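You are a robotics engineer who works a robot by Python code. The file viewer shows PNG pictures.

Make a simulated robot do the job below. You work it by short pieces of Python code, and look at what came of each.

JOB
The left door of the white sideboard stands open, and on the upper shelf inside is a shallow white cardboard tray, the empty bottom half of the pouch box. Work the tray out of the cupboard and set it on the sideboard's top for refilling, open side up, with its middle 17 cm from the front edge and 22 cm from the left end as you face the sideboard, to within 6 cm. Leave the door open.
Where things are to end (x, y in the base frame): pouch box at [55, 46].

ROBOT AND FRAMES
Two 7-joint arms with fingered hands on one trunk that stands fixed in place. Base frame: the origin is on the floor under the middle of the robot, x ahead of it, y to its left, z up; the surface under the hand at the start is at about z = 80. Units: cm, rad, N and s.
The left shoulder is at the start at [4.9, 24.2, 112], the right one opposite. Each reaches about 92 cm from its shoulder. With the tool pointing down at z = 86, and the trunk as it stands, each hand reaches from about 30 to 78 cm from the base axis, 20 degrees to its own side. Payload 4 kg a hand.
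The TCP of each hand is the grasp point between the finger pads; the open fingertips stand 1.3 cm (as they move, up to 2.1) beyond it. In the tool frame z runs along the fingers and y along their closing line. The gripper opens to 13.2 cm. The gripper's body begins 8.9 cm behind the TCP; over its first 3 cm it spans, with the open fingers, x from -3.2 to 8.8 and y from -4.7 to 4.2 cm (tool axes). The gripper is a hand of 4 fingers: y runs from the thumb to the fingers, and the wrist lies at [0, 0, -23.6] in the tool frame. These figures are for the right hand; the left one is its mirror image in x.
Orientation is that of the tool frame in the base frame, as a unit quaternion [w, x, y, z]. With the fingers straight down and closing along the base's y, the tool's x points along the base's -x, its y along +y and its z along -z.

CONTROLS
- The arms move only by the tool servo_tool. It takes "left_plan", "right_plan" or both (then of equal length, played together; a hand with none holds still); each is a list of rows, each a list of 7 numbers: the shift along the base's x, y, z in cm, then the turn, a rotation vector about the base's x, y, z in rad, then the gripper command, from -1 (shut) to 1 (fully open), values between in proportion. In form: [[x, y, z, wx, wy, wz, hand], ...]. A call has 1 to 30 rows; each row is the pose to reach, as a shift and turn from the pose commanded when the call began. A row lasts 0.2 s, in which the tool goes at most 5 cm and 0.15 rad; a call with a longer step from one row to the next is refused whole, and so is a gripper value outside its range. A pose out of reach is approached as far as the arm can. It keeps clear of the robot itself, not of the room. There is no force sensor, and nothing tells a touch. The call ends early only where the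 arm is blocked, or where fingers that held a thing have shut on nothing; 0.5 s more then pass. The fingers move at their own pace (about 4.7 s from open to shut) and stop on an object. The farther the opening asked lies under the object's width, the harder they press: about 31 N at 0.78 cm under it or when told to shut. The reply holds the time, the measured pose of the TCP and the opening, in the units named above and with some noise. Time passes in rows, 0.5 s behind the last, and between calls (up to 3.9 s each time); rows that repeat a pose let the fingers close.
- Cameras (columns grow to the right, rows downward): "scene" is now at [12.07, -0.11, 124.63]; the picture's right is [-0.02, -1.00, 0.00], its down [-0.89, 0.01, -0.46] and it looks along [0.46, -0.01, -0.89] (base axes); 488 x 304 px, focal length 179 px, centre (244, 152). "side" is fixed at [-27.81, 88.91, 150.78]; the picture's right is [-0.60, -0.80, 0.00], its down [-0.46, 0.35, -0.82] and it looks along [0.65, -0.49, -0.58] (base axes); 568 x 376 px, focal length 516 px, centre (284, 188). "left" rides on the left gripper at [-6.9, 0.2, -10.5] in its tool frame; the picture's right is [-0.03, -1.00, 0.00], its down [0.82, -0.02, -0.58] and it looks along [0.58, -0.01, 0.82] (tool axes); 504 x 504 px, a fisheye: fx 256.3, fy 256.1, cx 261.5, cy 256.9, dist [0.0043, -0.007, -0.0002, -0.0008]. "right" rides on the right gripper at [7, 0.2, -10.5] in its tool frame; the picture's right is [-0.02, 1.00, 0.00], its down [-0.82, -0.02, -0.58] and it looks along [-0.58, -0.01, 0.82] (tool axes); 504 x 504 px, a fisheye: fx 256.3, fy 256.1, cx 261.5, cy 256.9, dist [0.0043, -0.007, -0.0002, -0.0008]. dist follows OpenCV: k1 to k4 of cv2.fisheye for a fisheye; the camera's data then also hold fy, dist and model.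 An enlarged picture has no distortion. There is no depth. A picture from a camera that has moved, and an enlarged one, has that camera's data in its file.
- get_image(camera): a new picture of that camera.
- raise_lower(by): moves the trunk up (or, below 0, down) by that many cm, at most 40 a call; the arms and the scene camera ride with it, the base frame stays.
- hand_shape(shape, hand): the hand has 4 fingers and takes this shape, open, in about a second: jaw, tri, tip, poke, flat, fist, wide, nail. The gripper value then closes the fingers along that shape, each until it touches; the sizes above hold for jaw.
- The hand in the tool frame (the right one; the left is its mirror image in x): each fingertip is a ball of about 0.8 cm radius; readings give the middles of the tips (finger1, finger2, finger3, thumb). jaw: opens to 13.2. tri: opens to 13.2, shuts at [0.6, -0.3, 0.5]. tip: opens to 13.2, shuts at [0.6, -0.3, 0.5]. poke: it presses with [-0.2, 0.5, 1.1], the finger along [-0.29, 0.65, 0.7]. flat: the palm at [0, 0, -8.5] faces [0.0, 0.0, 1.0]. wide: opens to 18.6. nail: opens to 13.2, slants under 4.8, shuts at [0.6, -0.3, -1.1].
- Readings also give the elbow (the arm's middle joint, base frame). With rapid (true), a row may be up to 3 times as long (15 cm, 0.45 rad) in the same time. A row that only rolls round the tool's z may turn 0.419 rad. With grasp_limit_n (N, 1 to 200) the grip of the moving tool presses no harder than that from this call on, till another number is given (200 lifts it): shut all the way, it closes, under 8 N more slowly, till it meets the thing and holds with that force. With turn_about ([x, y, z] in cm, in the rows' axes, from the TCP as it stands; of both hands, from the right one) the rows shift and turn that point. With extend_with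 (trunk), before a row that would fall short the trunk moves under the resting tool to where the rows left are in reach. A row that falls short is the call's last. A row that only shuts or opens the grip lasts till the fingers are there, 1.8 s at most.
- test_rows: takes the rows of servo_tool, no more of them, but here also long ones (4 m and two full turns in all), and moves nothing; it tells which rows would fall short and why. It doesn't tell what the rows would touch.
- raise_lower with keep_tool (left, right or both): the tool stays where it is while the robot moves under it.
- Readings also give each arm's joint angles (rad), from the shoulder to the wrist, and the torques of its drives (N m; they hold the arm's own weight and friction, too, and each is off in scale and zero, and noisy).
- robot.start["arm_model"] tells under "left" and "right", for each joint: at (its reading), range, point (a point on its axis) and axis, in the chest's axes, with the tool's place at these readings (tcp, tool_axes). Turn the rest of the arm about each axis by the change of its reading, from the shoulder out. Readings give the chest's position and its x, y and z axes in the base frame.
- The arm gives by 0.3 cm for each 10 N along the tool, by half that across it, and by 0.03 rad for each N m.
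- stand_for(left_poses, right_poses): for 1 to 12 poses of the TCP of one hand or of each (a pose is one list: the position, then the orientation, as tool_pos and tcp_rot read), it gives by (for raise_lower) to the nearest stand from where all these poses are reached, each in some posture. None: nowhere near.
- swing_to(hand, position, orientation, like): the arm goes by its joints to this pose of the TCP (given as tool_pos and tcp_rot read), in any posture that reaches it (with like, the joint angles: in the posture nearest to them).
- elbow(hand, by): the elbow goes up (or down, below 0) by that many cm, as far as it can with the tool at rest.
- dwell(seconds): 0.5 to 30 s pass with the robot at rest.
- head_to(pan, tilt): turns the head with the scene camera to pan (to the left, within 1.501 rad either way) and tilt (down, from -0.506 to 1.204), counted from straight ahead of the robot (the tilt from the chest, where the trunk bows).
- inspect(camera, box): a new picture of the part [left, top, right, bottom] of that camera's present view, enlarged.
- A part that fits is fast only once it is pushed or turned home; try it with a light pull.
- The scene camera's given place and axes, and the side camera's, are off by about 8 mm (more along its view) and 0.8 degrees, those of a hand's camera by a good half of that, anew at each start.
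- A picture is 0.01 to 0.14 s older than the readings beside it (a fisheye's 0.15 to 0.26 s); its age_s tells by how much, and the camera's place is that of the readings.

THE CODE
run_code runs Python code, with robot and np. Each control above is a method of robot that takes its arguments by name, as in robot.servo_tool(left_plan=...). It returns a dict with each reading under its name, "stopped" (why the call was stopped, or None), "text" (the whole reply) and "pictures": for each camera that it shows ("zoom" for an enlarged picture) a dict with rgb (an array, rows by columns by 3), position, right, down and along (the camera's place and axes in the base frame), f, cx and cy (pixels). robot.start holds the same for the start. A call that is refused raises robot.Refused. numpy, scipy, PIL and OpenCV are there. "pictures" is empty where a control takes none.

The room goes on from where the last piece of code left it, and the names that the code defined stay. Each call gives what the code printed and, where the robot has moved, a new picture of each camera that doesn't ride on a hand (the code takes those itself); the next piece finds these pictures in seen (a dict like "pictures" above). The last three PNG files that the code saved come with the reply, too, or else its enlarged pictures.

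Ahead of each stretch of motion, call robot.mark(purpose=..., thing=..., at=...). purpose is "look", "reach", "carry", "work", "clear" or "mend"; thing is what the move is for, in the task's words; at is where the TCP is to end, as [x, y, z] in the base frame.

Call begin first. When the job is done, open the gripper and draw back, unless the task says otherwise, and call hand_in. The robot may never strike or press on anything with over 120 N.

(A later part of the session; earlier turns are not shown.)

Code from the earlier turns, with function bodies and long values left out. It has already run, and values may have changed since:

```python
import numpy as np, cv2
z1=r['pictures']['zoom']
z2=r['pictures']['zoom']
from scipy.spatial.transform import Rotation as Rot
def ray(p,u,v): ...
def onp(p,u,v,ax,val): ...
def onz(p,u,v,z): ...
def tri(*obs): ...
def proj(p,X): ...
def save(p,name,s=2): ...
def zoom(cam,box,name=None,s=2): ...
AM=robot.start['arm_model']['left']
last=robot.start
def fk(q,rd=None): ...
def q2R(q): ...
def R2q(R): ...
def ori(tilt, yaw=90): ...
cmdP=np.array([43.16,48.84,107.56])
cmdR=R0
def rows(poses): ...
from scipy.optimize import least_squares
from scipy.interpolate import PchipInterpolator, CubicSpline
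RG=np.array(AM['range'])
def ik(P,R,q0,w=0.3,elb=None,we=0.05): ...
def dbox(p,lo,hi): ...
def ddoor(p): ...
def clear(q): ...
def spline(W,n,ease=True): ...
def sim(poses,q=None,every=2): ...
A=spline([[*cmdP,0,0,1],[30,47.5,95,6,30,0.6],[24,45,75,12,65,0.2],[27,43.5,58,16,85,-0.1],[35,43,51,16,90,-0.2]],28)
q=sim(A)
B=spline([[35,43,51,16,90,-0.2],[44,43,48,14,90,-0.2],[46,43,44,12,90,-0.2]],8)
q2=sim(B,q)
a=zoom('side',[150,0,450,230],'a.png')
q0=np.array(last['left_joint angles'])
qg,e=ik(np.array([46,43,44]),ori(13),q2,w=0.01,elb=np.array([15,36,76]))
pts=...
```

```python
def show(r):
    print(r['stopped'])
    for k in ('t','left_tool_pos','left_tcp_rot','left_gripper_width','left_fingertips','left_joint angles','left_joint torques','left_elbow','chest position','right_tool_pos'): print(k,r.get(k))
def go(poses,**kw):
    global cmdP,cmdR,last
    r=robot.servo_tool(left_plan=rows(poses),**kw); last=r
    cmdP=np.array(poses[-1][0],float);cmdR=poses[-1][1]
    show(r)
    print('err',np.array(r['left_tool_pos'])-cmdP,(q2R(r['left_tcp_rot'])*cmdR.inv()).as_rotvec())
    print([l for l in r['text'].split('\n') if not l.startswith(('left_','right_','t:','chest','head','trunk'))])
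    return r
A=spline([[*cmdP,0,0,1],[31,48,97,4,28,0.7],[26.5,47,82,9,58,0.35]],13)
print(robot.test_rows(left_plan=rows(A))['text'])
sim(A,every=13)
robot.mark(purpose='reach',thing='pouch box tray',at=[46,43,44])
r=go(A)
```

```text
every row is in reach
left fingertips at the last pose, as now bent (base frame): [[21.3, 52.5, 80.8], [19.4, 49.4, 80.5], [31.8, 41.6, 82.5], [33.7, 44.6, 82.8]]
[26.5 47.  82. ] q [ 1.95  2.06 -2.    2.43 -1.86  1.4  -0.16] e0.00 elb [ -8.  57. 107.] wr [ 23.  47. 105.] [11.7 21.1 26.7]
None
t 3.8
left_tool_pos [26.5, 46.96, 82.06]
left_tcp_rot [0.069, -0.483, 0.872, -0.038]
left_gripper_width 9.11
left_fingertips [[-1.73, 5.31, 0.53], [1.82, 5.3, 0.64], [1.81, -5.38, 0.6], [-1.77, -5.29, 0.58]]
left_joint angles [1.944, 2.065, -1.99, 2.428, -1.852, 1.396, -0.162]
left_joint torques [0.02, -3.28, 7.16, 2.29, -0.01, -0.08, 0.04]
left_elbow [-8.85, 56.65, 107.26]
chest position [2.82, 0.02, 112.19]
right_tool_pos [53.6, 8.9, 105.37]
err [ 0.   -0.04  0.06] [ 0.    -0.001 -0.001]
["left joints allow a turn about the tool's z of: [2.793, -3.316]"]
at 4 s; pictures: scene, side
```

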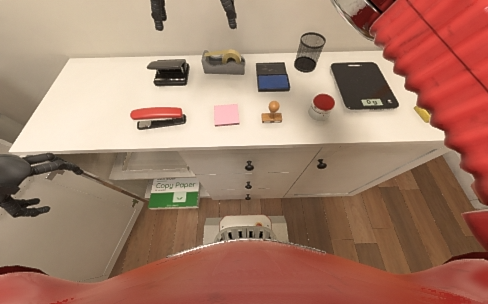

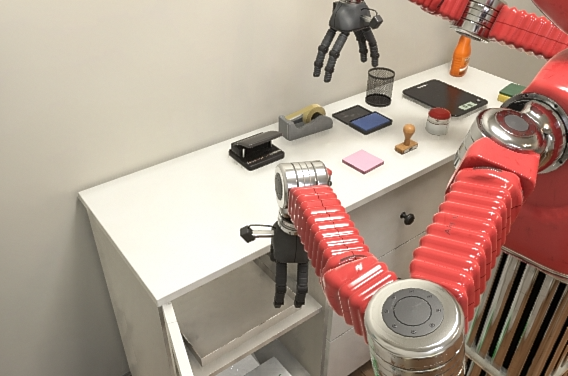

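```python
l1=robot.get_image(camera='left')['pictures']['left'];save(l1,'a.png')
qc=np.array(last['left_joint angles'])
qp,e=ik(np.array([30,44,53]),ori(15),qg)
for s in np.linspace(0,1,11):
    qq=qc+(qp-qc)*s;p,T,pts,_=fk(qq);print(p.round(1),T[:,2].round(2),pts[3].round(0),np.round(clear(qq),1))
for W in ([[*cmdP,9,58,.35],[28,45,66,12,80,0],[33,43.5,53,15,90,-0.2]],
          [[*cmdP,9,58,.35],[32,45,68,20,80,0],[37,43.5,53,22,90,-0.2]],
          [[*cmdP,9,58,.35],[30,50,66,10,80,0],[34,46,53,14,90,-0.2]]):
    A=spline(W,14);print(robot.test_rows(left_plan=rows(A))['text'][:300]);sim(A)
print('return')
for W in ([[46,43,44,13,90,-1],[40,43,48,15,90,-1],[20,45,54,18,90,-1],[13,47,68,20,90,-1],[15,48,82,18,90,-1],[28,49,88,12,90,-1],[43.5,49,84,8,90,-1]],):
    A=spline(W,40);sim(A,qg)
```

```text
[26.3 47.  82.3] [ 0.16 -0.   -0.99] [ -9.  57. 107.] [12.  21.2 26.8]
[31.4 50.1 84.9] [ 0.2   0.17 -0.97] [ -3.  59. 111.] [ 8.3 17.8 28.4]
[37.8 49.2 86.5] [ 0.28  0.24 -0.93] [  3.  60. 113.] [ 6.5 18.3 27. ]
[44.1 45.1 86.4] [ 0.37  0.22 -0.9 ] [  9.  59. 111.] [ 6.4 22.8 23. ]
[49.  39.3 85.2] [ 0.45  0.13 -0.88] [ 14.  58. 107.] [ 5.2 29.2 17.1]
[52.3 33.9 83.2] [ 0.5   0.01 -0.87] [ 17.  56. 101.] [ 3.2 27.4 11.3]
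[54.  30.4 80.4] [ 0.53 -0.09 -0.85] [16. 53. 95.] [ 0.4 24.2  7.4]
[53.9 30.  76.1] [ 0.53 -0.15 -0.83] [13. 49. 88.] [ 0.  24.2  7. ]
[51.  32.8 69.7] [ 0.51 -0.14 -0.85] [ 8. 45. 83.] [ 0.  28.   9.8]
[43.6 38.  61.4] [ 0.43 -0.08 -0.9 ] [ 1. 40. 81.] [ 1.9 25.9 15. ]
[30. 44. 53.] [ 0.26 -0.   -0.97] [-7. 35. 80.] [14.1 22.7 22.5]
every row is in reach
left fingertips at the last pose, as now bent (base frame): [[28.0, 45.3, 51.2], [28.0, 41.7, 51.2], [38.2, 41.7, 54.0], [38.2, 45.3, 54.0]]
[26.5 46.7 79.7] q [ 1.94  2.04 -2.09  2.41 -1.93  1.32 -0.07] e0.00 elb [ -8.  57. 107.] wr [ 23.  47. 103.] [11.5 21.  26.3]
[26.9 46.1 75. ] q [ 1.95  2.   -2.27  2.37 -2.07  1.18  0.12] e0.00 elb [ -7.  57. 107.] wr [23. 46. 98.] [11.5 21.5 25.7]
[27.4 45.5 70.2] q [ 1.99  1.92 -2.48  2.3  -2.2   1.03  0.32] e0.00 elb [ -4.  58. 107.] wr [23. 46. 93.] [11.9 21.9 24.9]
[28.1 44.9 65.4] q [ 1.84  1.7  -2.57  2.2  -2.36  0.79  0.67] e0.00 elb [  2.  60. 109.] wr [23. 45. 89.] [12.3 22.3 24.1]
[29.5 44.4 60.5] q [ 1.63  1.46 -2.55  2.07 -2.58  0.61  1.11] e0.00 elb [ 10.  59. 109.] wr [24. 44. 84.] [12.2 22.5 23. ]
[31.7 43.8 55.5] q [ 1.4   1.27 -2.44  1.91 -2.75  0.53  1.43] e0.00 elb [ 16.  57. 106.] wr [26. 44. 78.] [11.6 22.5 21.7]
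[33.  43.5 53. ] q [ 1.3   1.2  -2.37  1.82 -2.8   0.49  1.54] e0.00 elb [ 18.  56. 105.] wr [27. 43. 76.] [11.3 21.9 21.1]
every row is in reach
left fingertips at the last pose, as now bent (base frame): [[32.3, 45.3, 50.6], [32.3, 41.7, 50.6], [42.1, 41.7, 54.6], [42.1, 45.3, 54.6]]
[27.3 46.7 80. ] q [ 1.95  2.05 -2.09  2.41 -1.94  1.3  -0.06] e0.00 elb [ -8.  57. 107.] wr [ 23.  47. 103.] [10.7 20.9 26. ]
[29.1 46.  75.8] q [ 1.98  2.01 -2.28  2.37 -2.11  1.12  0.14] e0.00 elb [ -7.  57. 106.] wr [23. 46. 99.] [ 9.2 21.  24.7]
[30.8 45.4 71.3] q [ 2.06  1.94 -2.52  2.3  -2.28  0.96  0.36] e0.00 elb [ -5.  58. 106.] wr [23. 45. 94.] [ 8.9 21.2 23.5]
[32.5 44.8 66.5] q [ 1.85  1.66 -2.57  2.18 -2.51  0.7   0.82] e0.01 elb [  4.  60. 109.] wr [24. 45. 89.] [ 9.1 21.3 22.5]
[34.3 44.3 61.3] q [ 1.62  1.42 -2.52  2.04 -2.79  0.57  1.32] e0.00 elb [ 12.  59. 109.] wr [26. 44. 83.] [ 9.4 21.4 21.6]
[36.1 43.7 55.9] q [ 1.1   1.3  -2.05  1.87 -2.86  0.53  1.43] e0.02 elb [ 14.  58. 104.] wr [27. 44. 78.] [ 9.9 21.7 20.8]
[37.  43.5 53. ] q [ 0.91  1.24 -1.87  1.77 -2.86  0.52  1.42] e0.00 elb [ 14.  57. 102.] wr [28. 43. 75.] [10.2 21.3 20.5]
every row is in reach
left fingertips at the last pose, as now bent (base frame): [[29.0, 47.8, 51.3], [29.0, 44.2, 51.3], [39.2, 44.2, 53.9], [39.2, 47.8, 53.9]]
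[26.9 48.  79.7] q [ 1.94  2.04 -2.07  2.37 -1.91  1.32 -0.11] e0.00 elb [ -8.  57. 107.] wr [ 23.  48. 103.] [11.1 19.7 27.3]
[27.8 49.3 75. ] q [ 1.95  1.99 -2.23  2.27 -1.98  1.18  0.01] e0.00 elb [ -6.  58. 107.] wr [24. 49. 98.] [10.5 18.1 28.2]
[28.9 49.9 70.3] q [ 1.97  1.89 -2.4   2.16 -2.05  1.02  0.16] e0.00 elb [ -4.  58. 107.] wr [25. 50. 94.] [10.2 17.3 28.4]
[30.1 50.  65.4] q [ 1.94  1.72 -2.57  2.04 -2.11  0.8   0.39] e0.00 elb [  2.  59. 109.] wr [26. 50. 89.] [ 9.9 16.9 28.1]
[31.5 49.1 60.5] q [ 1.71  1.48 -2.57  1.93 -2.27  0.55  0.77] e0.00 elb [ 10.  59. 110.] wr [27. 49. 84.] [ 9.7 17.4 26.9]
[33.1 47.2 55.5] q [ 1.43  1.3  -2.43  1.81 -2.53  0.45  1.19] e0.00 elb [ 15.  58. 107.] wr [28. 47. 79.] [ 9.7 18.8 24.7]
[34. 46. 53.] q [ 1.3   1.22 -2.34  1.75 -2.64  0.43  1.35] e0.00 elb [ 17.  57. 105.] wr [28. 46. 76.] [ 9.9 19.8 23.3]
return
[44.1 43.  45.4] q [ 0.13  0.29  0.16  1.27 -2.79  1.12 -0.26] e0.00 elb [ 8. 35. 78.] wr [39. 43. 68.] [ 8.8 22.4 19.2]
[40.2 43.  47.9] q [-0.02  0.29  0.21  1.49 -2.77  1.17 -0.24] e0.00 elb [ 3. 35. 78.] wr [34. 43. 71.] [ 8.1 22.4 20. ]
[35.7 43.1 49.5] q [-0.17  0.29  0.26  1.66 -2.73  1.18 -0.24] e0.00 elb [-2. 35. 79.] wr [29. 43. 72.] [10.4 22.4 20.3]
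[30.7 43.6 50.6] q [-0.32  0.28  0.32  1.79 -2.69  1.16 -0.26] e0.00 elb [-7. 35. 80.] wr [24. 44. 73.] [14.7 23.  21.8]
[25.9 44.1 51.6] q [-0.47  0.26  0.38  1.88 -2.63  1.12 -0.29] e0.00 elb [-11.  35.  82.] wr [19. 44. 74.] [19.3 23.6 24.4]
[21.7 44.7 53. ] q [-0.6   0.25  0.43  1.96 -2.57  1.08 -0.33] e0.00 elb [-15.  34.  85.] wr [15. 45. 76.] [23.  24.1 27.1]
[18.7 45.3 55.2] q [-0.7   0.24  0.49  2.04 -2.51  1.07 -0.35] e0.00 elb [-18.  34.  87.] wr [11. 45. 78.] [25.4 24.3 29.5]
[15.9 45.9 59. ] q [-0.83  0.23  0.58  2.15 -2.42  1.07 -0.37] e0.00 elb [-21.  34.  90.] wr [ 8. 46. 81.] [27.  24.4 31.8]
[13.8 46.5 63.7] q [-0.94  0.23  0.69  2.27 -2.32  1.1  -0.38] e0.00 elb [-24.  34.  93.] wr [ 6. 47. 86.] [27.6 24.3 33.8]
[13.  47.  68.4] q [-1.02  0.24  0.8   2.37 -2.22  1.15 -0.35] e0.00 elb [-25.  35.  96.] wr [ 5. 47. 91.] [26.7 24.  34.7]
[13.3 47.4 73.4] q [-1.07  0.28  0.93  2.47 -2.11  1.23 -0.29] e0.00 elb [-25.  36.  98.] wr [ 5. 47. 96.] [25.1 23.6 34.7]
[14.  47.7 78.4] q [-1.1   0.35  1.09  2.51 -1.96  1.33 -0.22] e0.73 elb [-25.  39.  99.] wr [  6.  49. 101.] [23.9 22.6 34.8]
[15.1 48.  82.2] q [-1.09  0.44  1.22  2.51 -1.84  1.43 -0.16] e1.51 elb [-24.  42. 100.] wr [  8.  50. 104.] [22.9 21.8 34.7]
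[18.  48.4 84.9] q [-1.06  0.6   1.28  2.51 -1.78  1.52 -0.01] e1.21 elb [-20.  47. 101.] wr [ 12.  50. 107.] [20.3 21.6 33.3]
[22.8 48.8 87. ] q [-1.02  0.83  1.28  2.5  -1.77  1.59  0.2 ] e0.00 elb [-15.  52. 102.] wr [ 17.  49. 110.] [16.8 21.8 30.8]
[27.7 49.  88. ] q [-0.99  1.04  1.24  2.39 -1.74  1.59  0.32] e0.00 elb [ -8.  56. 104.] wr [ 23.  49. 111.] [13.  21.  29.1]
[32.1 49.  87.8] q [-0.99  1.21  1.17  2.29 -1.73  1.54  0.38] e0.00 elb [ -3.  58. 107.] wr [ 28.  49. 111.] [ 9.8 19.9 27.8]
[36.6 49.  86.9] q [-1.    1.38  1.11  2.17 -1.71  1.46  0.42] e0.00 elb [  2.  59. 109.] wr [ 33.  49. 110.] [ 7.1 18.7 26.9]
[41.2 49.  85.2] q [-1.04  1.54  1.05  2.02 -1.69  1.36  0.44] e0.00 elb [  7.  60. 111.] wr [ 38.  49. 109.] [ 5.2 18.2 26.5]
[43.5 49.  84. ] q [-1.07  1.63  1.03  1.94 -1.67  1.29  0.43] e0.00 elb [ 10.  59. 112.] wr [ 40.  49. 107.] [ 4.  18.3 26.3]
at 4 s; pictures: scene, side, a.png
```

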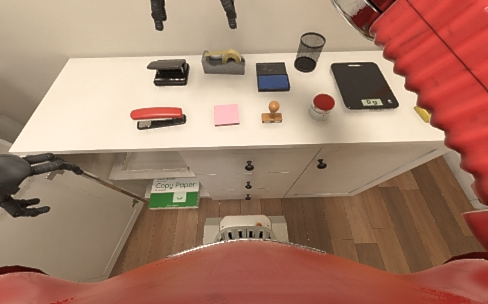

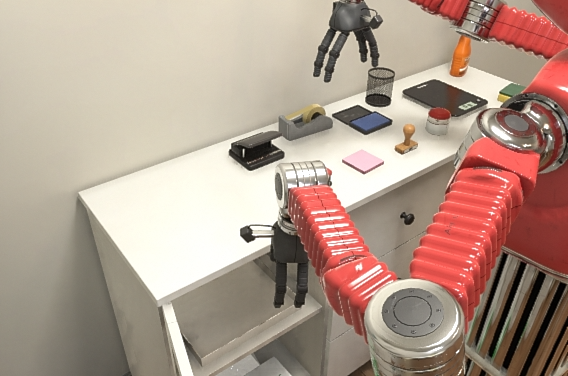

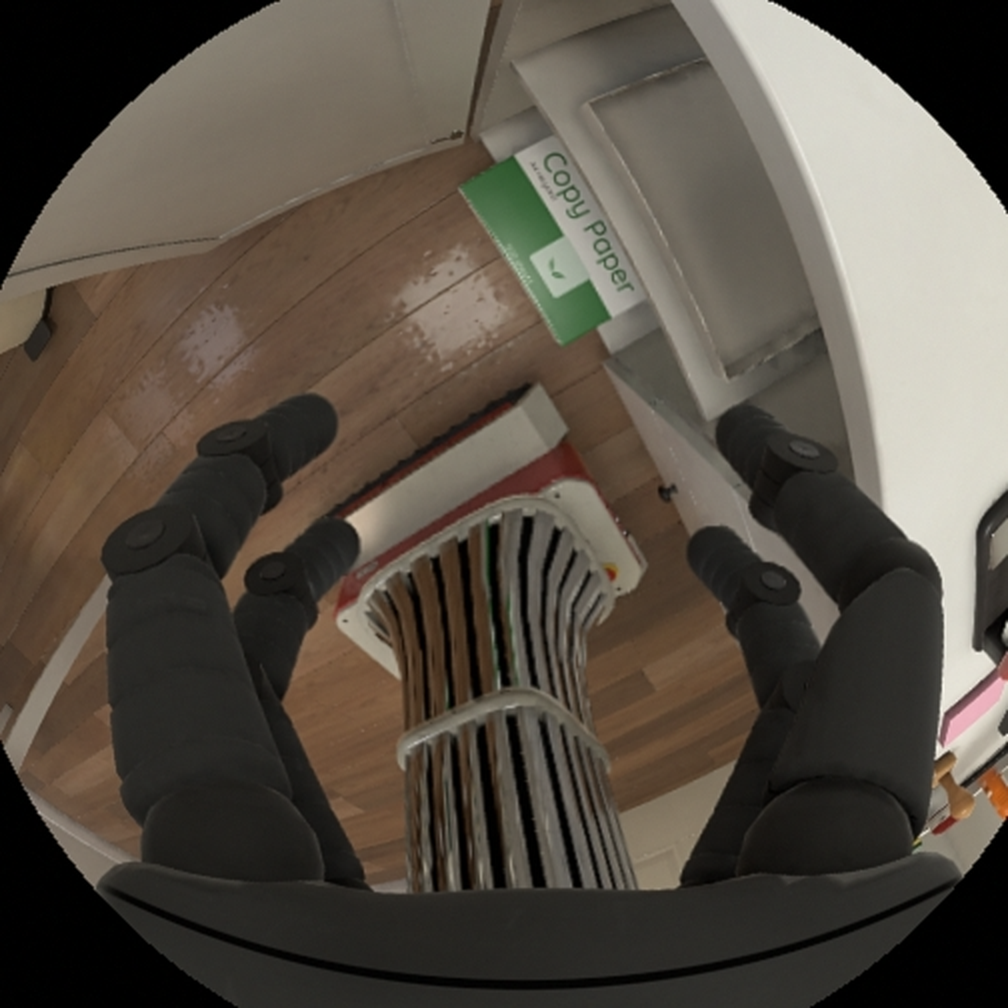

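```python
print('tray FL top',tri((z1,148,334),(z2,157,123),(l1,589/2,102/2)))
print('tray FR top',tri((z1,389,194),(z2,357,118),(l1,727/2,379/2)))
print('shelf L',tri((z2,118,148),(l1,512/2,63/2)),'R',tri((z1,438,209),(l1,707/2,421/2)))
A=spline([[*cmdP,9,58,.35],[29,50,66,10,80,0],[33,46,53,13,90,-0.3]],13)
r=go(A)
l2=robot.get_image(camera='left')['pictures']['left'];save(l2,'a.png')
```

```text
tray FL top (array([45.7 , 58.26, 45.05]), [0.77, 0.97, 0.28])
tray FR top (array([45.82, 26.93, 45.09]), [1.08, 0.82, 0.51])
shelf L (array([42.61, 65.88, 40.88]), [0.46, 0.46]) R (array([41.36, 24.41, 46.06]), [0.62, 0.62])
None
t 6.9
left_tool_pos [32.8, 45.95, 53.22]
left_tcp_rot [0.078, -0.702, 0.704, -0.081]
left_gripper_width 4.26
left_fingertips [[-1.88, 2.95, 0.5], [1.8, 2.87, 0.45], [1.79, -2.85, 0.48], [-1.74, -2.94, 0.46]]
left_joint angles [1.098, 1.295, -2.075, 1.785, -2.543, 0.492, 1.168]
left_joint torques [7.31, 7.15, 4.72, 1.57, -0.24, -0.09, 0.13]
left_elbow [14.32, 57.65, 104.1]
chest position [3.01, -0.0, 112.04]
right_tool_pos [53.61, 8.9, 105.36]
err [-0.2  -0.05  0.22] [-0.004  0.002 -0.003]
["left joints allow a turn about the tool's z of: [4.538, -2.094]"]
at 7 s; pictures: scene, side, a.png
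```

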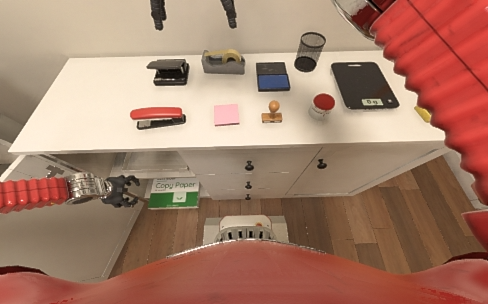

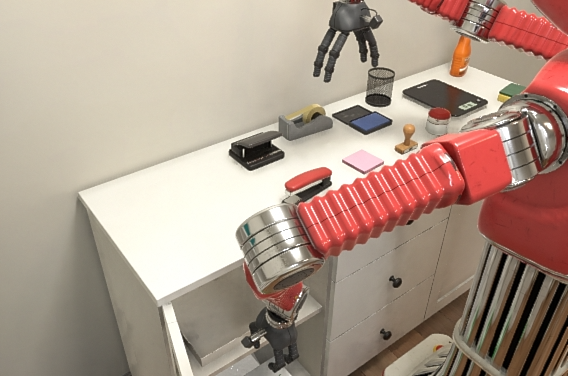

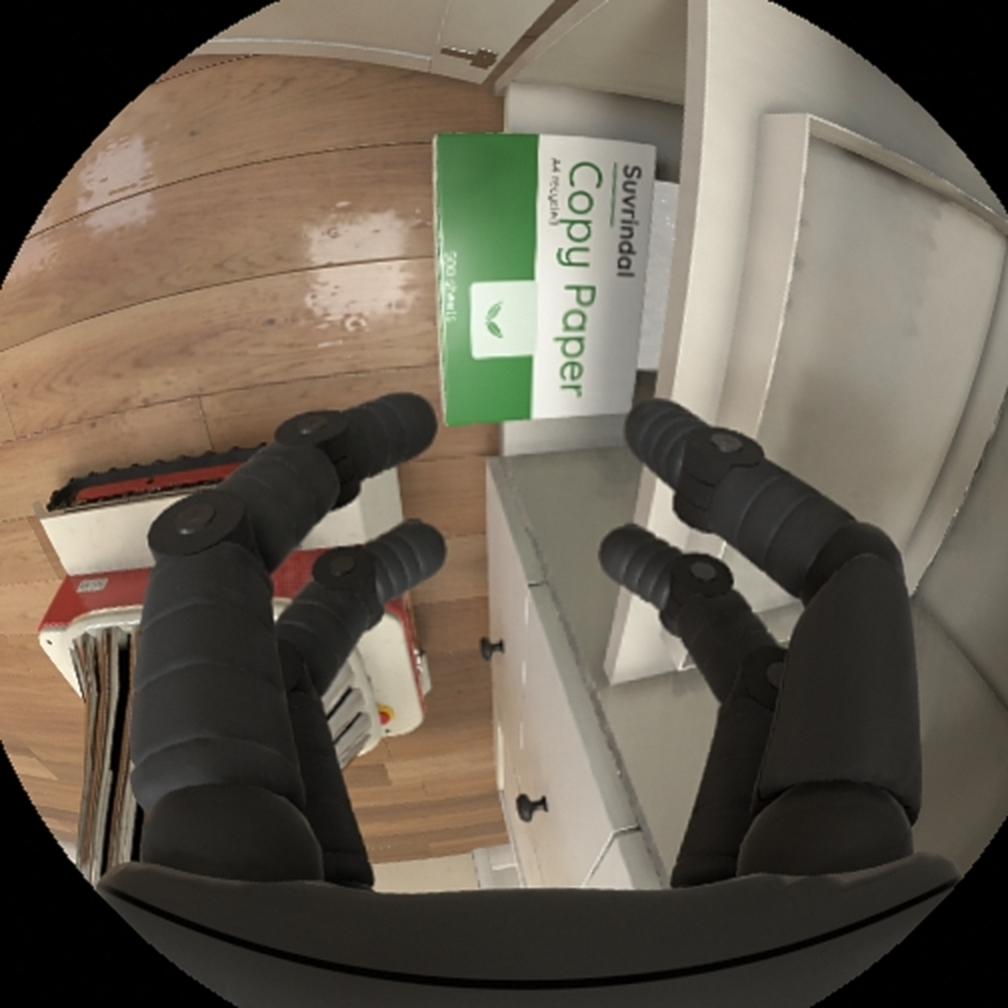

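```python
za=zoom('left',[340,20,450,130],'a.png')
zb=zoom('left',[290,260,400,370],'b.png')
zc=zoom('left',[130,130,390,390],'c.png')
print(tri((l1,589/2,102/2),(l2,808/2,114/2)))
print(tri((z1,148,334),(z2,157,123),(l1,589/2,102/2),(l2,808/2,114/2)))
for u,v in ((808,114),(757,432),(1003,370),(975,480),(925,570),(1000,212)): print(onz(l2,u/2,v/2,45))
def totool(p,rd):
    R=q2R(rd['left_tcp_rot']).inv();o=dict(p)
    o['position']=R.apply(p['position']-np.array(rd['left_tool_pos']))
    for k in ('right','down','along'):o[k]=R.apply(p[k])
    return o
t2=totool(l2,last);print(t2['position'])
for u,v,x in ((405,424,-1.8),(315,427,-2.7),(197,517,-2.8),(657,430,-1.8),(727,441,-2.7)): print(onp(t2,u/2,v/2,0,x))
```

```text
(array([45.57, 58.08, 46.05]), [0.07, 0.07])
(array([45.69, 58.24, 45.35]), [0.67, 1.1, 0.22, 0.36])
[46.473 58.463 45.   ]
[46.535 42.851 45.   ]
[71.875 47.854 45.   ]
[74.767 37.619 45.   ]
[73.625 27.705 45.   ]
[65.257 58.871 45.   ]
[ -6.902   0.304 -10.418]
[-1.8    2.95   0.336]
[-2.7    4.338 -1.648]
[-2.8    5.224 -4.897]
[-1.8   -3.003  0.366]
[-2.7   -3.813 -1.842]
at 7 s; pictures: a.png, b.png, c.png
```

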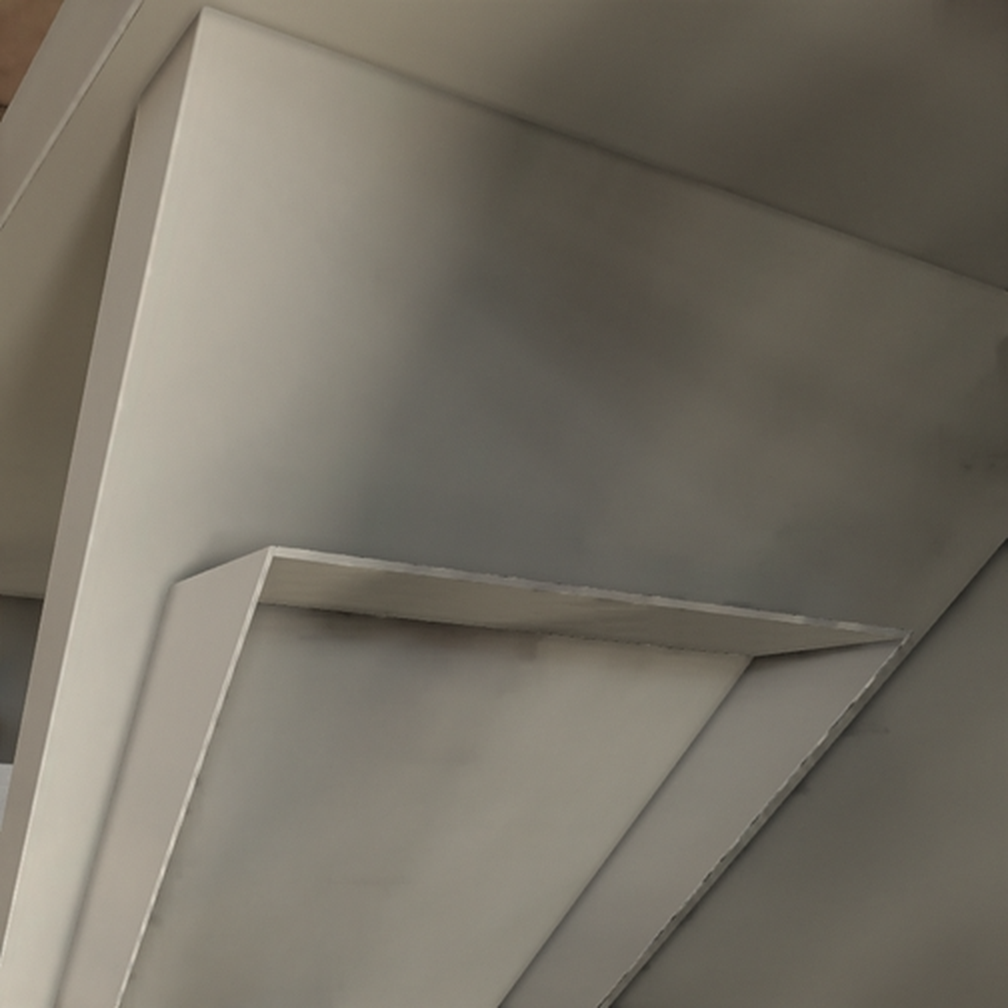

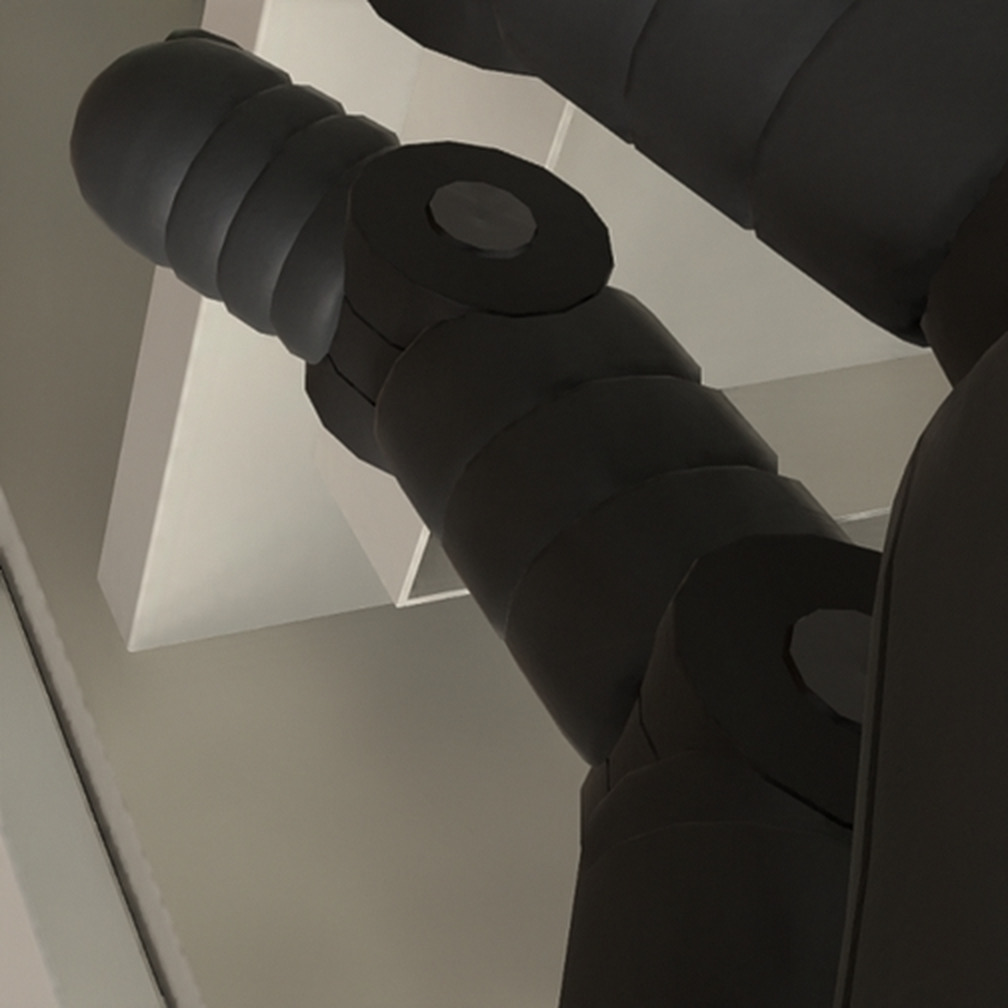

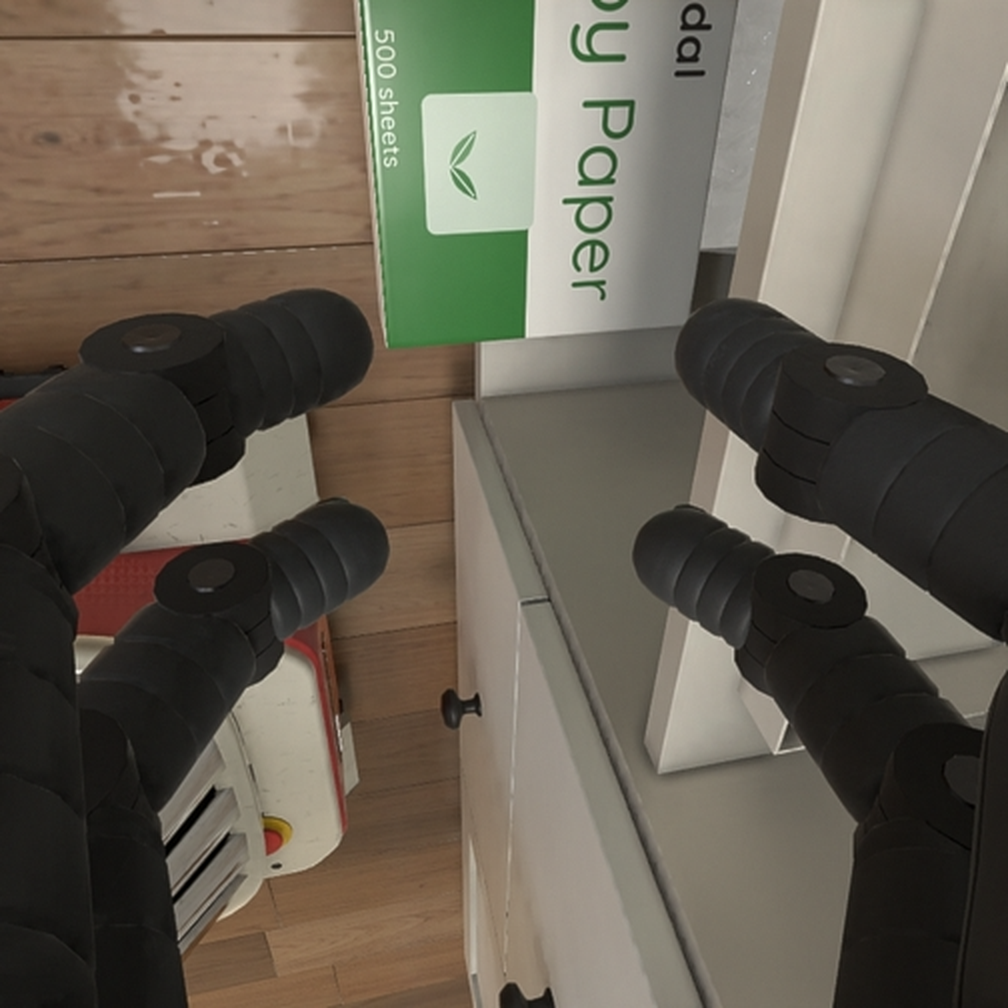

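```python
print('FL',tri((l1,589/2,102/2),(za,272/2,548/2)), tri((z1,148,334),(za,272/2,548/2)),tri((z2,157,123),(za,272/2,548/2)))
print('FR',tri((l1,727/2,379/2),(zb,399/2,606/2)), tri((z1,389,194),(zb,399/2,606/2)),tri((z2,357,118),(zb,399/2,606/2)))
print('shelf L',tri((l1,512/2,63/2),(za,203/2,8/2)),'R',tri((l1,707/2,421/2),(zb,131/2,651/2)))
for zt in (45,45.5,46,46.5):
    FL=onz(za,272/2,548/2,zt);FR=onz(zb,399/2,606/2,zt);BL=onz(za,908/2,632/2,zt)
    b=onp(za,177/2,584/2,0,FL[0])
    print(zt,FL,FR,BL,'bot',b,'shelf',onz(za,203/2,8/2,b[2]),onz(zb,131/2,651/2,b[2]),'w',np.linalg.norm(FL-FR),'d',np.linalg.norm(FL-BL))
```

```text
FL (array([45.55, 58.07, 46.09]), [0.07, 0.07]) (array([46.51, 58.44, 45.06]), [0.06, 0.06]) (array([44.63, 57.57, 46.32]), [0.64, 0.64])
FR (array([44.9 , 27.35, 47.03]), [0.2, 0.2]) (array([43.7 , 29.7 , 48.72]), [0.39, 0.39]) (array([44.89, 26.3 , 46.29]), [0.38, 0.38])
shelf L (array([42.2 , 65.24, 43.63]), [0.12, 0.12]) R (array([42.11, 22.18, 43.66]), [0.04, 0.04])
45 [46.499 58.466 45.   ] [46.518 24.085 45.   ] [73.714 58.625 45.   ] bot [46.499 58.509 41.709] shelf [43.263 66.523 41.709] [43.261 19.111 41.709] w 34.38076086045315 d 27.21580975315585
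45.5 [46.053 58.314 45.5  ] [46.071 24.873 45.5  ] [72.524 58.468 45.5  ] bot [46.053 58.355 42.299] shelf [42.906 66.151 42.299] [42.904 20.036 42.299] w 33.44036805792433 d 26.471394825553112
46 [45.607 58.161 46.   ] [45.625 25.661 46.   ] [71.334 58.312 46.   ] bot [45.607 58.202 42.889] shelf [42.549 65.778 42.889] [42.547 20.96  42.889] w 32.49997525539553 d 25.726979897950375
46.5 [45.161 58.009 46.5  ] [45.179 26.45  46.5  ] [70.143 58.155 46.5  ] bot [45.161 58.048 43.479] shelf [42.191 65.405 43.479] [42.19  21.884 43.479] w 31.559582452866724 d 24.982564970347642
at 7 s; pictures: none, as the robot has not moved
```

```python
qc=np.array(last['left_joint angles'])
q=qc.copy()
for z in np.arange(103,78,-1.0):
    e0=fk(q)[2][3].copy()
    Rm=cmdR.as_matrix()
    def f(qq):
        p,T,pts,_=fk(qq);return np.r_[p-cmdP,30*Rot.from_matrix(T@Rm.T).as_rotvec(),0.1*(qq-q),pts[3][2]-z]
    q=least_squares(f,q,bounds=(RG[:,0],RG[:,1])).x
    if z in (98,92,86,83,81,79):
        q3=q.copy()
        for P,R,g in spline([[*cmdP,13,90,0],[45,42.3,50,12,90,0],[45.2,42.3,45.5,12,90,0]],6): 
            q3,e=ik(P,R,q3); c3=clear(q3)
            print('   ',P.round(1),np.round(c3,1),end='')
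        print('\n',z,q.round(2),fk(q)[2][3].round(1),np.round(clear(q),1))
```

```text
[35.2 45.3 53. ] [ 8.2 20.3 22.5]    [39.1 44.1 52.6] [ 4.5 20.7 21.1]    [43.3 42.8 51.5] [ 2.5 21.1 19.8]    [45.  42.3 49.9] [ 3.  21.4 19.3]    [45.2 42.3 47.3] [ 5.  21.8 19.3]    [45.2 42.3 45.5] [ 6.1 22.1 19.3]
 98.0 [ 0.02  1.23 -0.76  1.77 -2.4   0.71  0.69] [ 5.9 56.8 98. ] [10.5 20.  23.5]
    [35.2 45.3 53. ] [ 8.2 20.3 22.5]    [39.1 44.1 52.6] [ 4.5 21.3 21.1]    [43.3 42.8 51.5] [ 2.9 22.2 19.8]    [45.  42.3 49.9] [ 3.8 22.6 19.3]    [45.2 42.3 47.3] [ 5.8 22.7 19.3]    [45.2 42.3 45.5] [ 7.1 22.8 19.3]
 92.0 [-0.28  0.98 -0.23  1.77 -2.42  0.91  0.38] [-0.  53.2 92. ] [10.5 20.  23.5]
    [35.2 45.3 53. ] [ 8.2 20.3 22.5]    [39.1 44.1 52.6] [ 4.5 21.3 21.1]    [43.3 42.8 51.5] [ 3.1 22.6 19.8]    [45.  42.3 49.9] [ 4.1 23.1 19.3]    [45.2 42.3 47.3] [ 6.2 23.2 19.2]    [45.2 42.3 45.5] [ 7.7 23.2 19.2]
 86.0 [-0.32  0.69  0.05  1.77 -2.5   1.11  0.1 ] [-3.5 46.9 86. ] [10.5 20.  23.5]
    [35.2 45.3 53. ] [ 8.2 20.3 22.5]    [39.1 44.1 52.6] [ 4.5 21.3 21.1]    [43.3 42.8 51.5] [ 3.1 22.6 19.7]    [45.  42.3 49.9] [ 4.2 23.2 19. ]    [45.2 42.3 47.3] [ 6.4 23.2 18.9]    [45.2 42.3 45.5] [ 7.9 23.2 18.8]
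 83.0 [-0.29  0.53  0.19  1.77 -2.56  1.21 -0.06] [-4.2 42.6 83. ] [10.5 20.  23.5]
    [35.2 45.3 53. ] [ 8.2 20.3 22.5]    [39.1 44.1 52.6] [ 4.5 21.3 21.1]    [43.3 42.8 51.5] [ 3.1 22.6 19.5]    [45.  42.3 49.9] [ 4.3 23.2 18.7]    [45.2 42.3 47.3] [ 6.6 23.2 18.5]    [45.2 42.3 45.5] [ 8.  23.2 18.4]
 81.0 [-0.26  0.41  0.28  1.77 -2.62  1.28 -0.18] [-4.  39.1 81. ] [10.5 20.  23.5]
    [35.2 45.3 53. ] [ 8.2 20.3 22.5]    [39.1 44.1 52.6] [ 4.5 21.3 21.1]    [43.3 42.8 51.5] [ 3.1 22.6 18.9]    [45.  42.3 49.9] [ 4.4 23.2 18. ]    [45.2 42.3 47.3] [ 6.7 23.2 17.9]    [45.2 42.3 45.5] [ 8.1 23.2 17.8]
 79.0 [-0.21  0.27  0.4   1.77 -2.71  1.35 -0.33] [-3.  34.8 79. ] [10.5 20.  23.5]
at 7 s; pictures: none, as the robot has not moved
```

```python
zw=zoom('scene',[40,150,160,225],'a.png')
pts=fk(last['left_joint angles'])[2];print(proj(zw,pts[5])*2,(pts[5]-zw['position'])@zw['along']/zw['f']/2)
robot.mark(purpose='reach',thing='pouch box tray',at=[45.2,42.3,45.5])
r=robot.elbow(hand='left',by=-16);last=r;show(r);print(r['text'][-400:])
```

```text
[305.548 286.955] 0.034316590109046065
None
t 10.5
left_tool_pos [32.83, 45.85, 53.25]
left_tcp_rot [0.077, -0.701, 0.704, -0.08]
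left_gripper_width 4.65
left_fingertips [[-1.79, 3.14, 0.43], [1.81, 3.13, 0.57], [1.72, -3.08, 0.49], [-1.81, -3.06, 0.51]]
left_joint angles [-0.326, 0.789, -0.017, 1.785, -2.454, 1.054, 0.185]
left_joint torques [2.43, 10.39, 5.67, 5.14, -0.13, -0.13, 0.04]
left_elbow [-2.85, 49.18, 88.33]
chest position [2.99, -0.02, 112.01]
right_tool_pos [53.58, 8.88, 105.38]
1.82, -7.43, 0.49]]
right_joint angles: [1.754, -0.112, -1.103, 1.091, 1.414, -2.011, -0.387]
right_joint torques: [19.76, 0.52, 5.44, 1.35, -0.02, 0.02, 0.1]
right_elbow: [39.62, -17.42, 115.78]
trunk travel left (down, up): [-34.8, 40.8]
chest position: [2.99, -0.02, 112.01]
chest axes: [[0.9937, -0.0001, -0.1124], [0.0001, 1.0, 0.0001], [0.1124, -0.0001, 0.9937]]
head pan, tilt: [-0.016, 1.089]
at 10 s; pictures: scene, side, a.png
```

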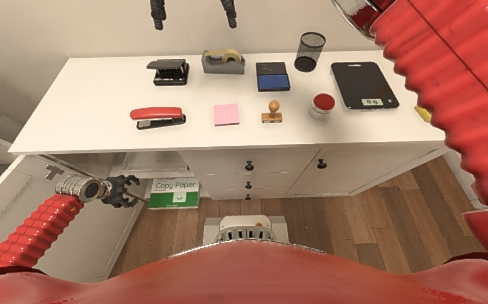

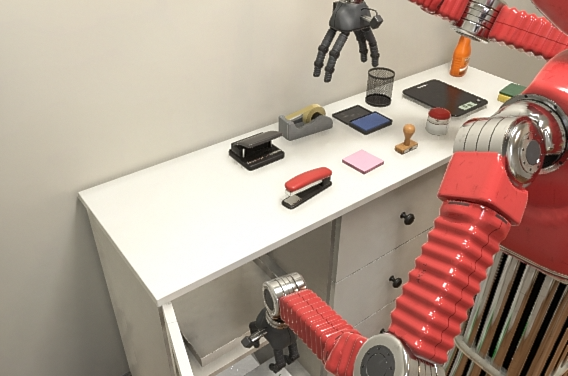

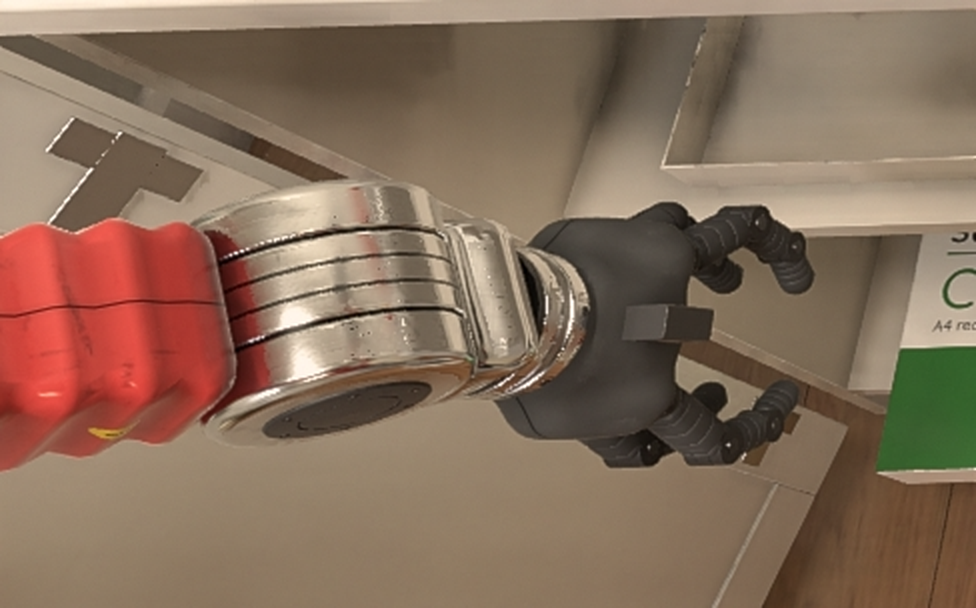

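```python
cmdP=np.array(last['left_tool_pos']);cmdR=q2R(last['left_tcp_rot'])
A=spline([[*cmdP,13,90,-0.3],[38,43.8,49.8,20,90,-0.5],[44.8,42.3,48.7,22,90,-0.6]],8)
print(robot.test_rows(left_plan=rows(A))['text'][:300]);sim(A,every=1)
r=go(A)
l3=robot.get_image(camera='left')['pictures']['left'];save(l3,'a.png')
zd=zoom('left',[180,150,350,320],'b.png')
ze=zoom('side',[160,250,350,376],'c.png')
```

```text
every row is in reach
left fingertips at the last pose, as now bent (base frame): [[42.2, 44.3, 47.0], [42.3, 40.7, 47.0], [48.0, 40.7, 49.3], [48.0, 44.3, 49.3]]
[33.3 45.6 52.7] q [-0.31  0.77 -0.03  1.77 -2.48  1.03  0.19] e0.00 elb [-3. 49. 87.] wr [28. 46. 76.] [10.6 20.3 23.1]
[34.3 45.1 51.8] q [-0.29  0.74 -0.05  1.74 -2.51  0.99  0.18] e0.00 elb [-3. 48. 87.] wr [28. 45. 75.] [10.7 20.6 22.4]
[36.1 44.4 50.6] q [-0.24  0.7  -0.08  1.69 -2.55  0.94  0.17] e0.00 elb [-2. 47. 85.] wr [29. 44. 73.] [10.5 21.1 21.5]
[37.9 43.8 49.8] q [-0.19  0.67 -0.1   1.64 -2.57  0.92  0.15] e0.00 elb [-0. 46. 84.] wr [30. 44. 72.] [10.  21.6 20.8]
[40.  43.3 49.3] q [-0.13  0.64 -0.13  1.58 -2.59  0.91  0.14] e0.00 elb [ 1. 45. 83.] wr [32. 43. 71.] [ 9.1 22.1 20.3]
[42.3 42.8 48.9] q [-0.06  0.61 -0.15  1.53 -2.6   0.9   0.13] e0.00 elb [ 3. 44. 83.] wr [34. 43. 71.] [ 8.3 22.6 19.8]
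[43.9 42.4 48.7] q [-0.    0.6  -0.17  1.48 -2.6   0.91  0.12] e0.00 elb [ 4. 44. 82.] wr [35. 42. 71.] [ 7.7 23.  19.4]
[44.8 42.3 48.7] q [ 0.02  0.59 -0.18  1.46 -2.6   0.91  0.11] e0.00 elb [ 5. 43. 82.] wr [36. 42. 71.] [ 7.5 23.1 19.3]
None
t 12.5
left_tool_pos [44.9, 42.45, 48.62]
left_tcp_rot [-0.137, 0.694, -0.694, 0.135]
left_gripper_width 2.65
left_fingertips [[-1.82, 2.1, 0.56], [1.84, 2.11, 0.68], [1.78, -2.06, 0.59], [-1.75, -2.11, 0.46]]
left_joint angles [0.023, 0.595, -0.187, 1.461, -2.604, 0.902, 0.12]
left_joint torques [6.68, 9.46, 5.0, 6.26, -0.07, -0.28, 0.1]
left_elbow [5.38, 43.48, 82.53]
chest position [3.02, -0.0, 112.01]
right_tool_pos [53.61, 8.89, 105.36]
err [ 0.1   0.15 -0.08] [ 0.003 -0.003  0.001]
["left joints allow a turn about the tool's z of: [4.712, -3.491]"]
at 12 s; pictures: scene, side, a.png, b.png, c.png
```

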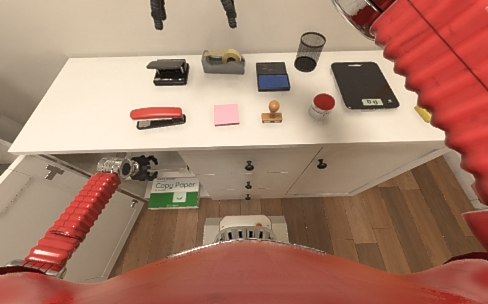

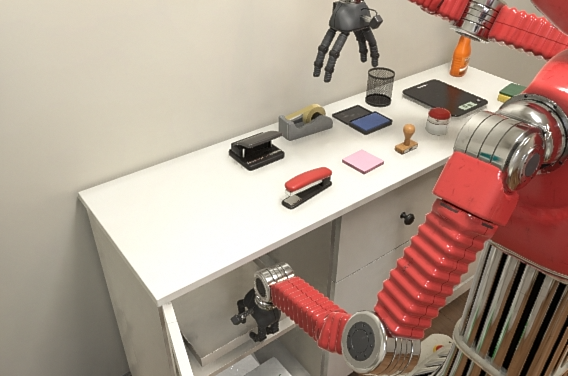

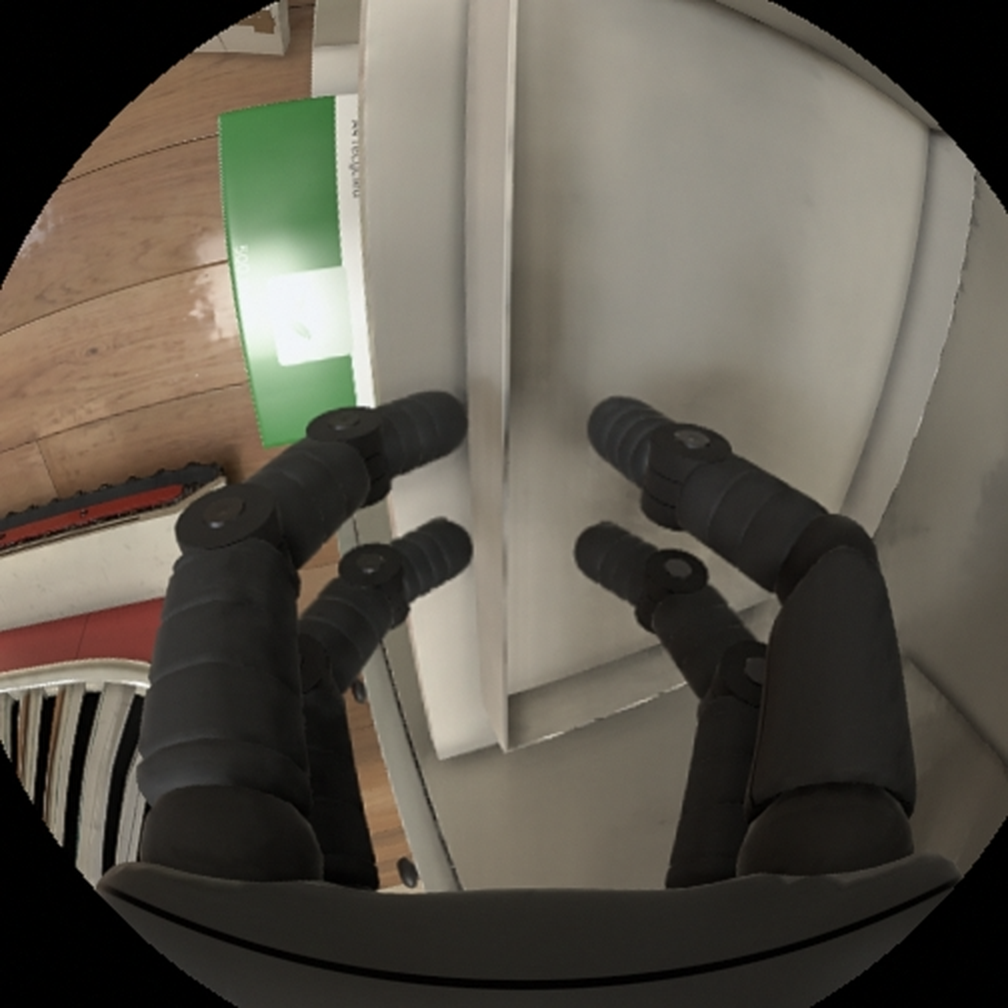

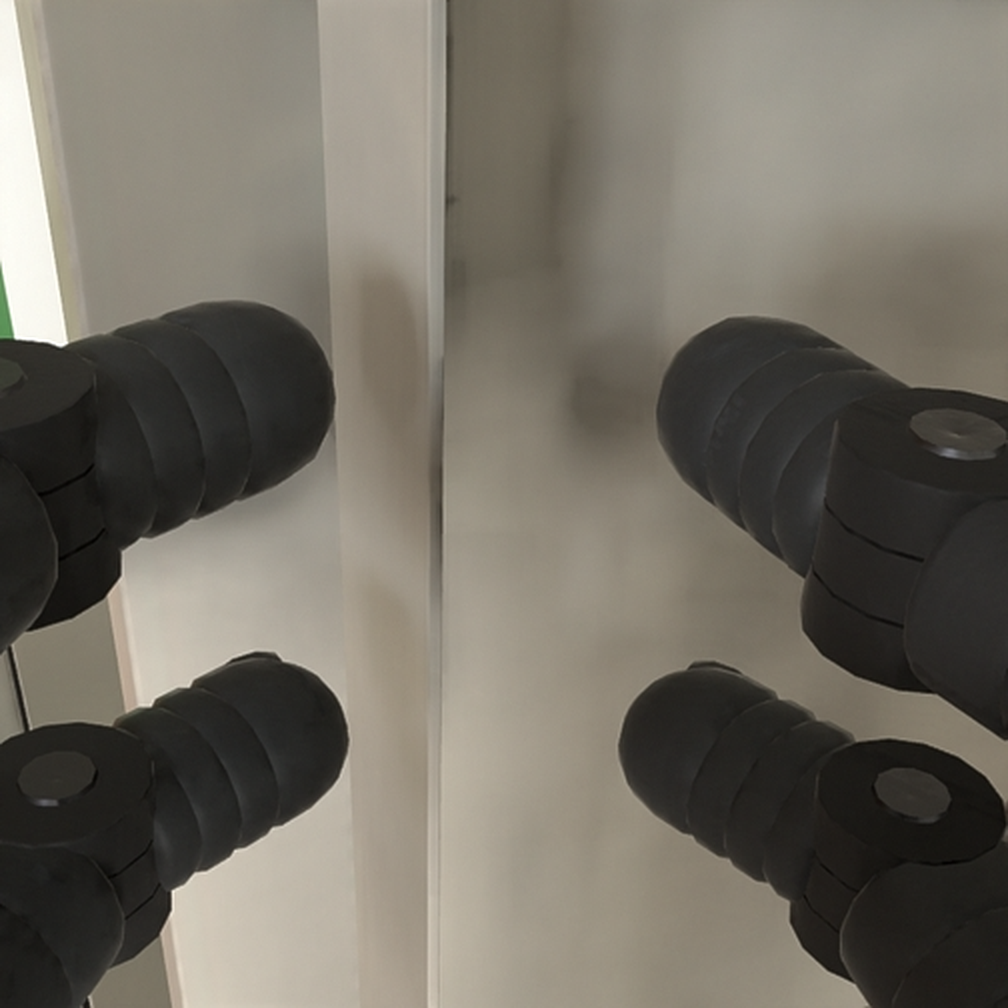

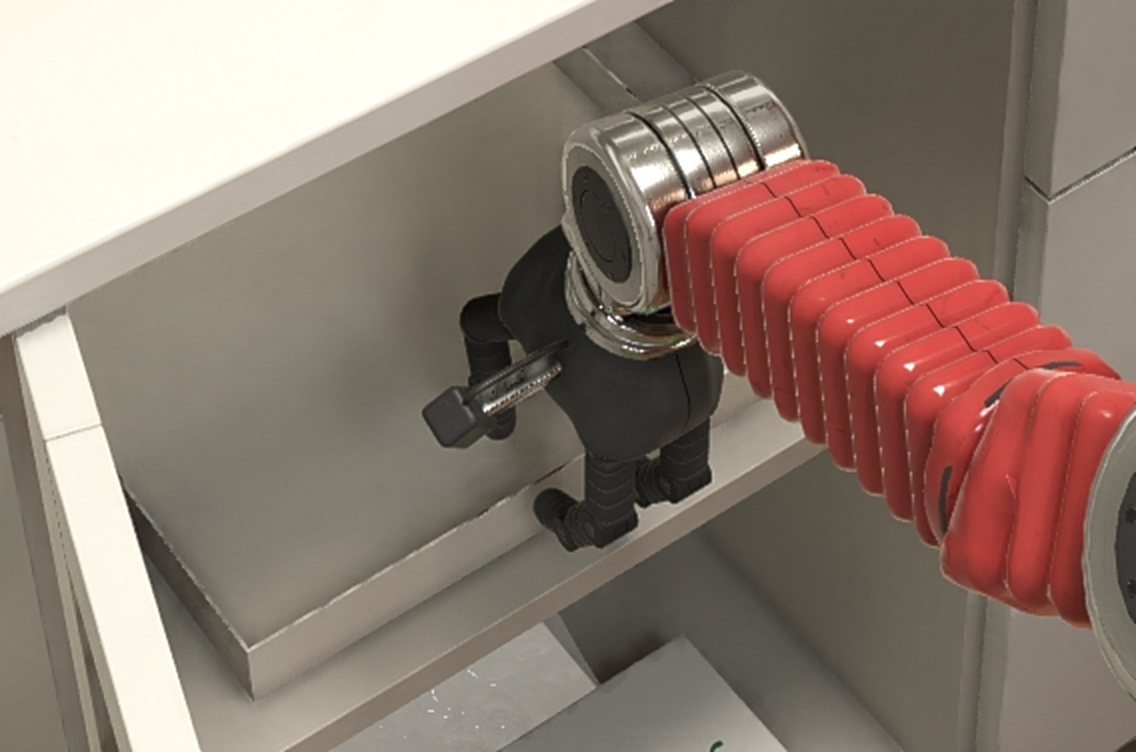

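```python
print('FR',tri((zb,399/2,606/2),(l3,506/2,752/2)))
print('shelf R',tri((zb,131/2,651/2),(l3,440/2,759/2)))
print('BL floor',tri((za,751/2,656/2),(l3,930/2,129/2)))
for zt in (46,46.5,47): print(zt,onz(zd,434/2,400/2,zt),onz(za,272/2,548/2,zt))
for zt in (43,43.5,44): print(zt,onz(zd,335/2,400/2,zt),onz(za,177/2,584/2,zt))
td=totool(zd,last)
for u,v,x in ((230,400,-1.8),(762,418,-1.8),(268,735,1.8),(699,747,1.8)): print(onp(td,u/2,v/2,0,x))
```

```text
FR (array([44.99, 26.79, 46.8 ]), [0.07, 0.07])
shelf R (array([42.14, 22.02, 43.62]), [0.04, 0.04])
BL floor (array([69.4 , 57.95, 43.83]), [0.11, 0.11])
46 [45.249 43.227 46.   ] [45.607 58.161 46.   ]
46.5 [45.06  43.478 46.5  ] [45.161 58.009 46.5  ]
47 [44.872 43.728 47.   ] [44.716 57.857 47.   ]
43 [45.064 41.922 43.   ] [45.523 58.173 43.   ]
43.5 [44.919 42.166 43.5  ] [45.145 58.043 43.5  ]
44 [44.774 42.41  44.   ] [44.767 57.913 44.   ]
[-1.8    2.34   0.277]
[-1.8   -2.182  0.193]
[1.8   2.231 0.205]
[ 1.8   -2.071  0.167]
at 12 s; pictures: none, as the robot has not moved
```

```python
A=spline([[*cmdP,22,90,-0.6],[44.85,42.28,47,18,90,-0.65],[44.9,42.25,45.65,14,90,-0.72]],5)
A+= [(A[-1][0],A[-1][1],-1.0)]*2
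r=go(A)
l4=robot.get_image(camera='left')['pictures']['left'];save(l4,'a.png')
zd=zoom('left',[180,150,350,320],'b.png')
ze=zoom('side',[160,250,350,376],'c.png')
```

```text
None
t 15.3
left_tool_pos [45.06, 42.43, 45.53]
left_tcp_rot [-0.087, 0.702, -0.701, 0.085]
left_gripper_width 0.0
left_fingertips [[-1.82, 0.58, 0.43], [1.77, 0.52, 0.38], [1.85, -0.62, 0.46], [-1.83, -0.52, 0.5]]
left_joint angles [0.157, 0.56, -0.257, 1.283, -2.574, 0.991, 0.07]
left_joint torques [9.05, 8.58, 4.54, 5.61, 0.02, -0.25, 0.12]
left_elbow [9.35, 42.32, 81.93]
chest position [3.03, -0.0, 112.01]
right_tool_pos [53.62, 8.9, 105.35]
err [ 0.16  0.18 -0.12] [0.003 0.    0.002]
["left joints allow a turn about the tool's z of: [4.538, -3.316]"]
at 15 s; pictures: scene, side, a.png, b.png, c.png
```

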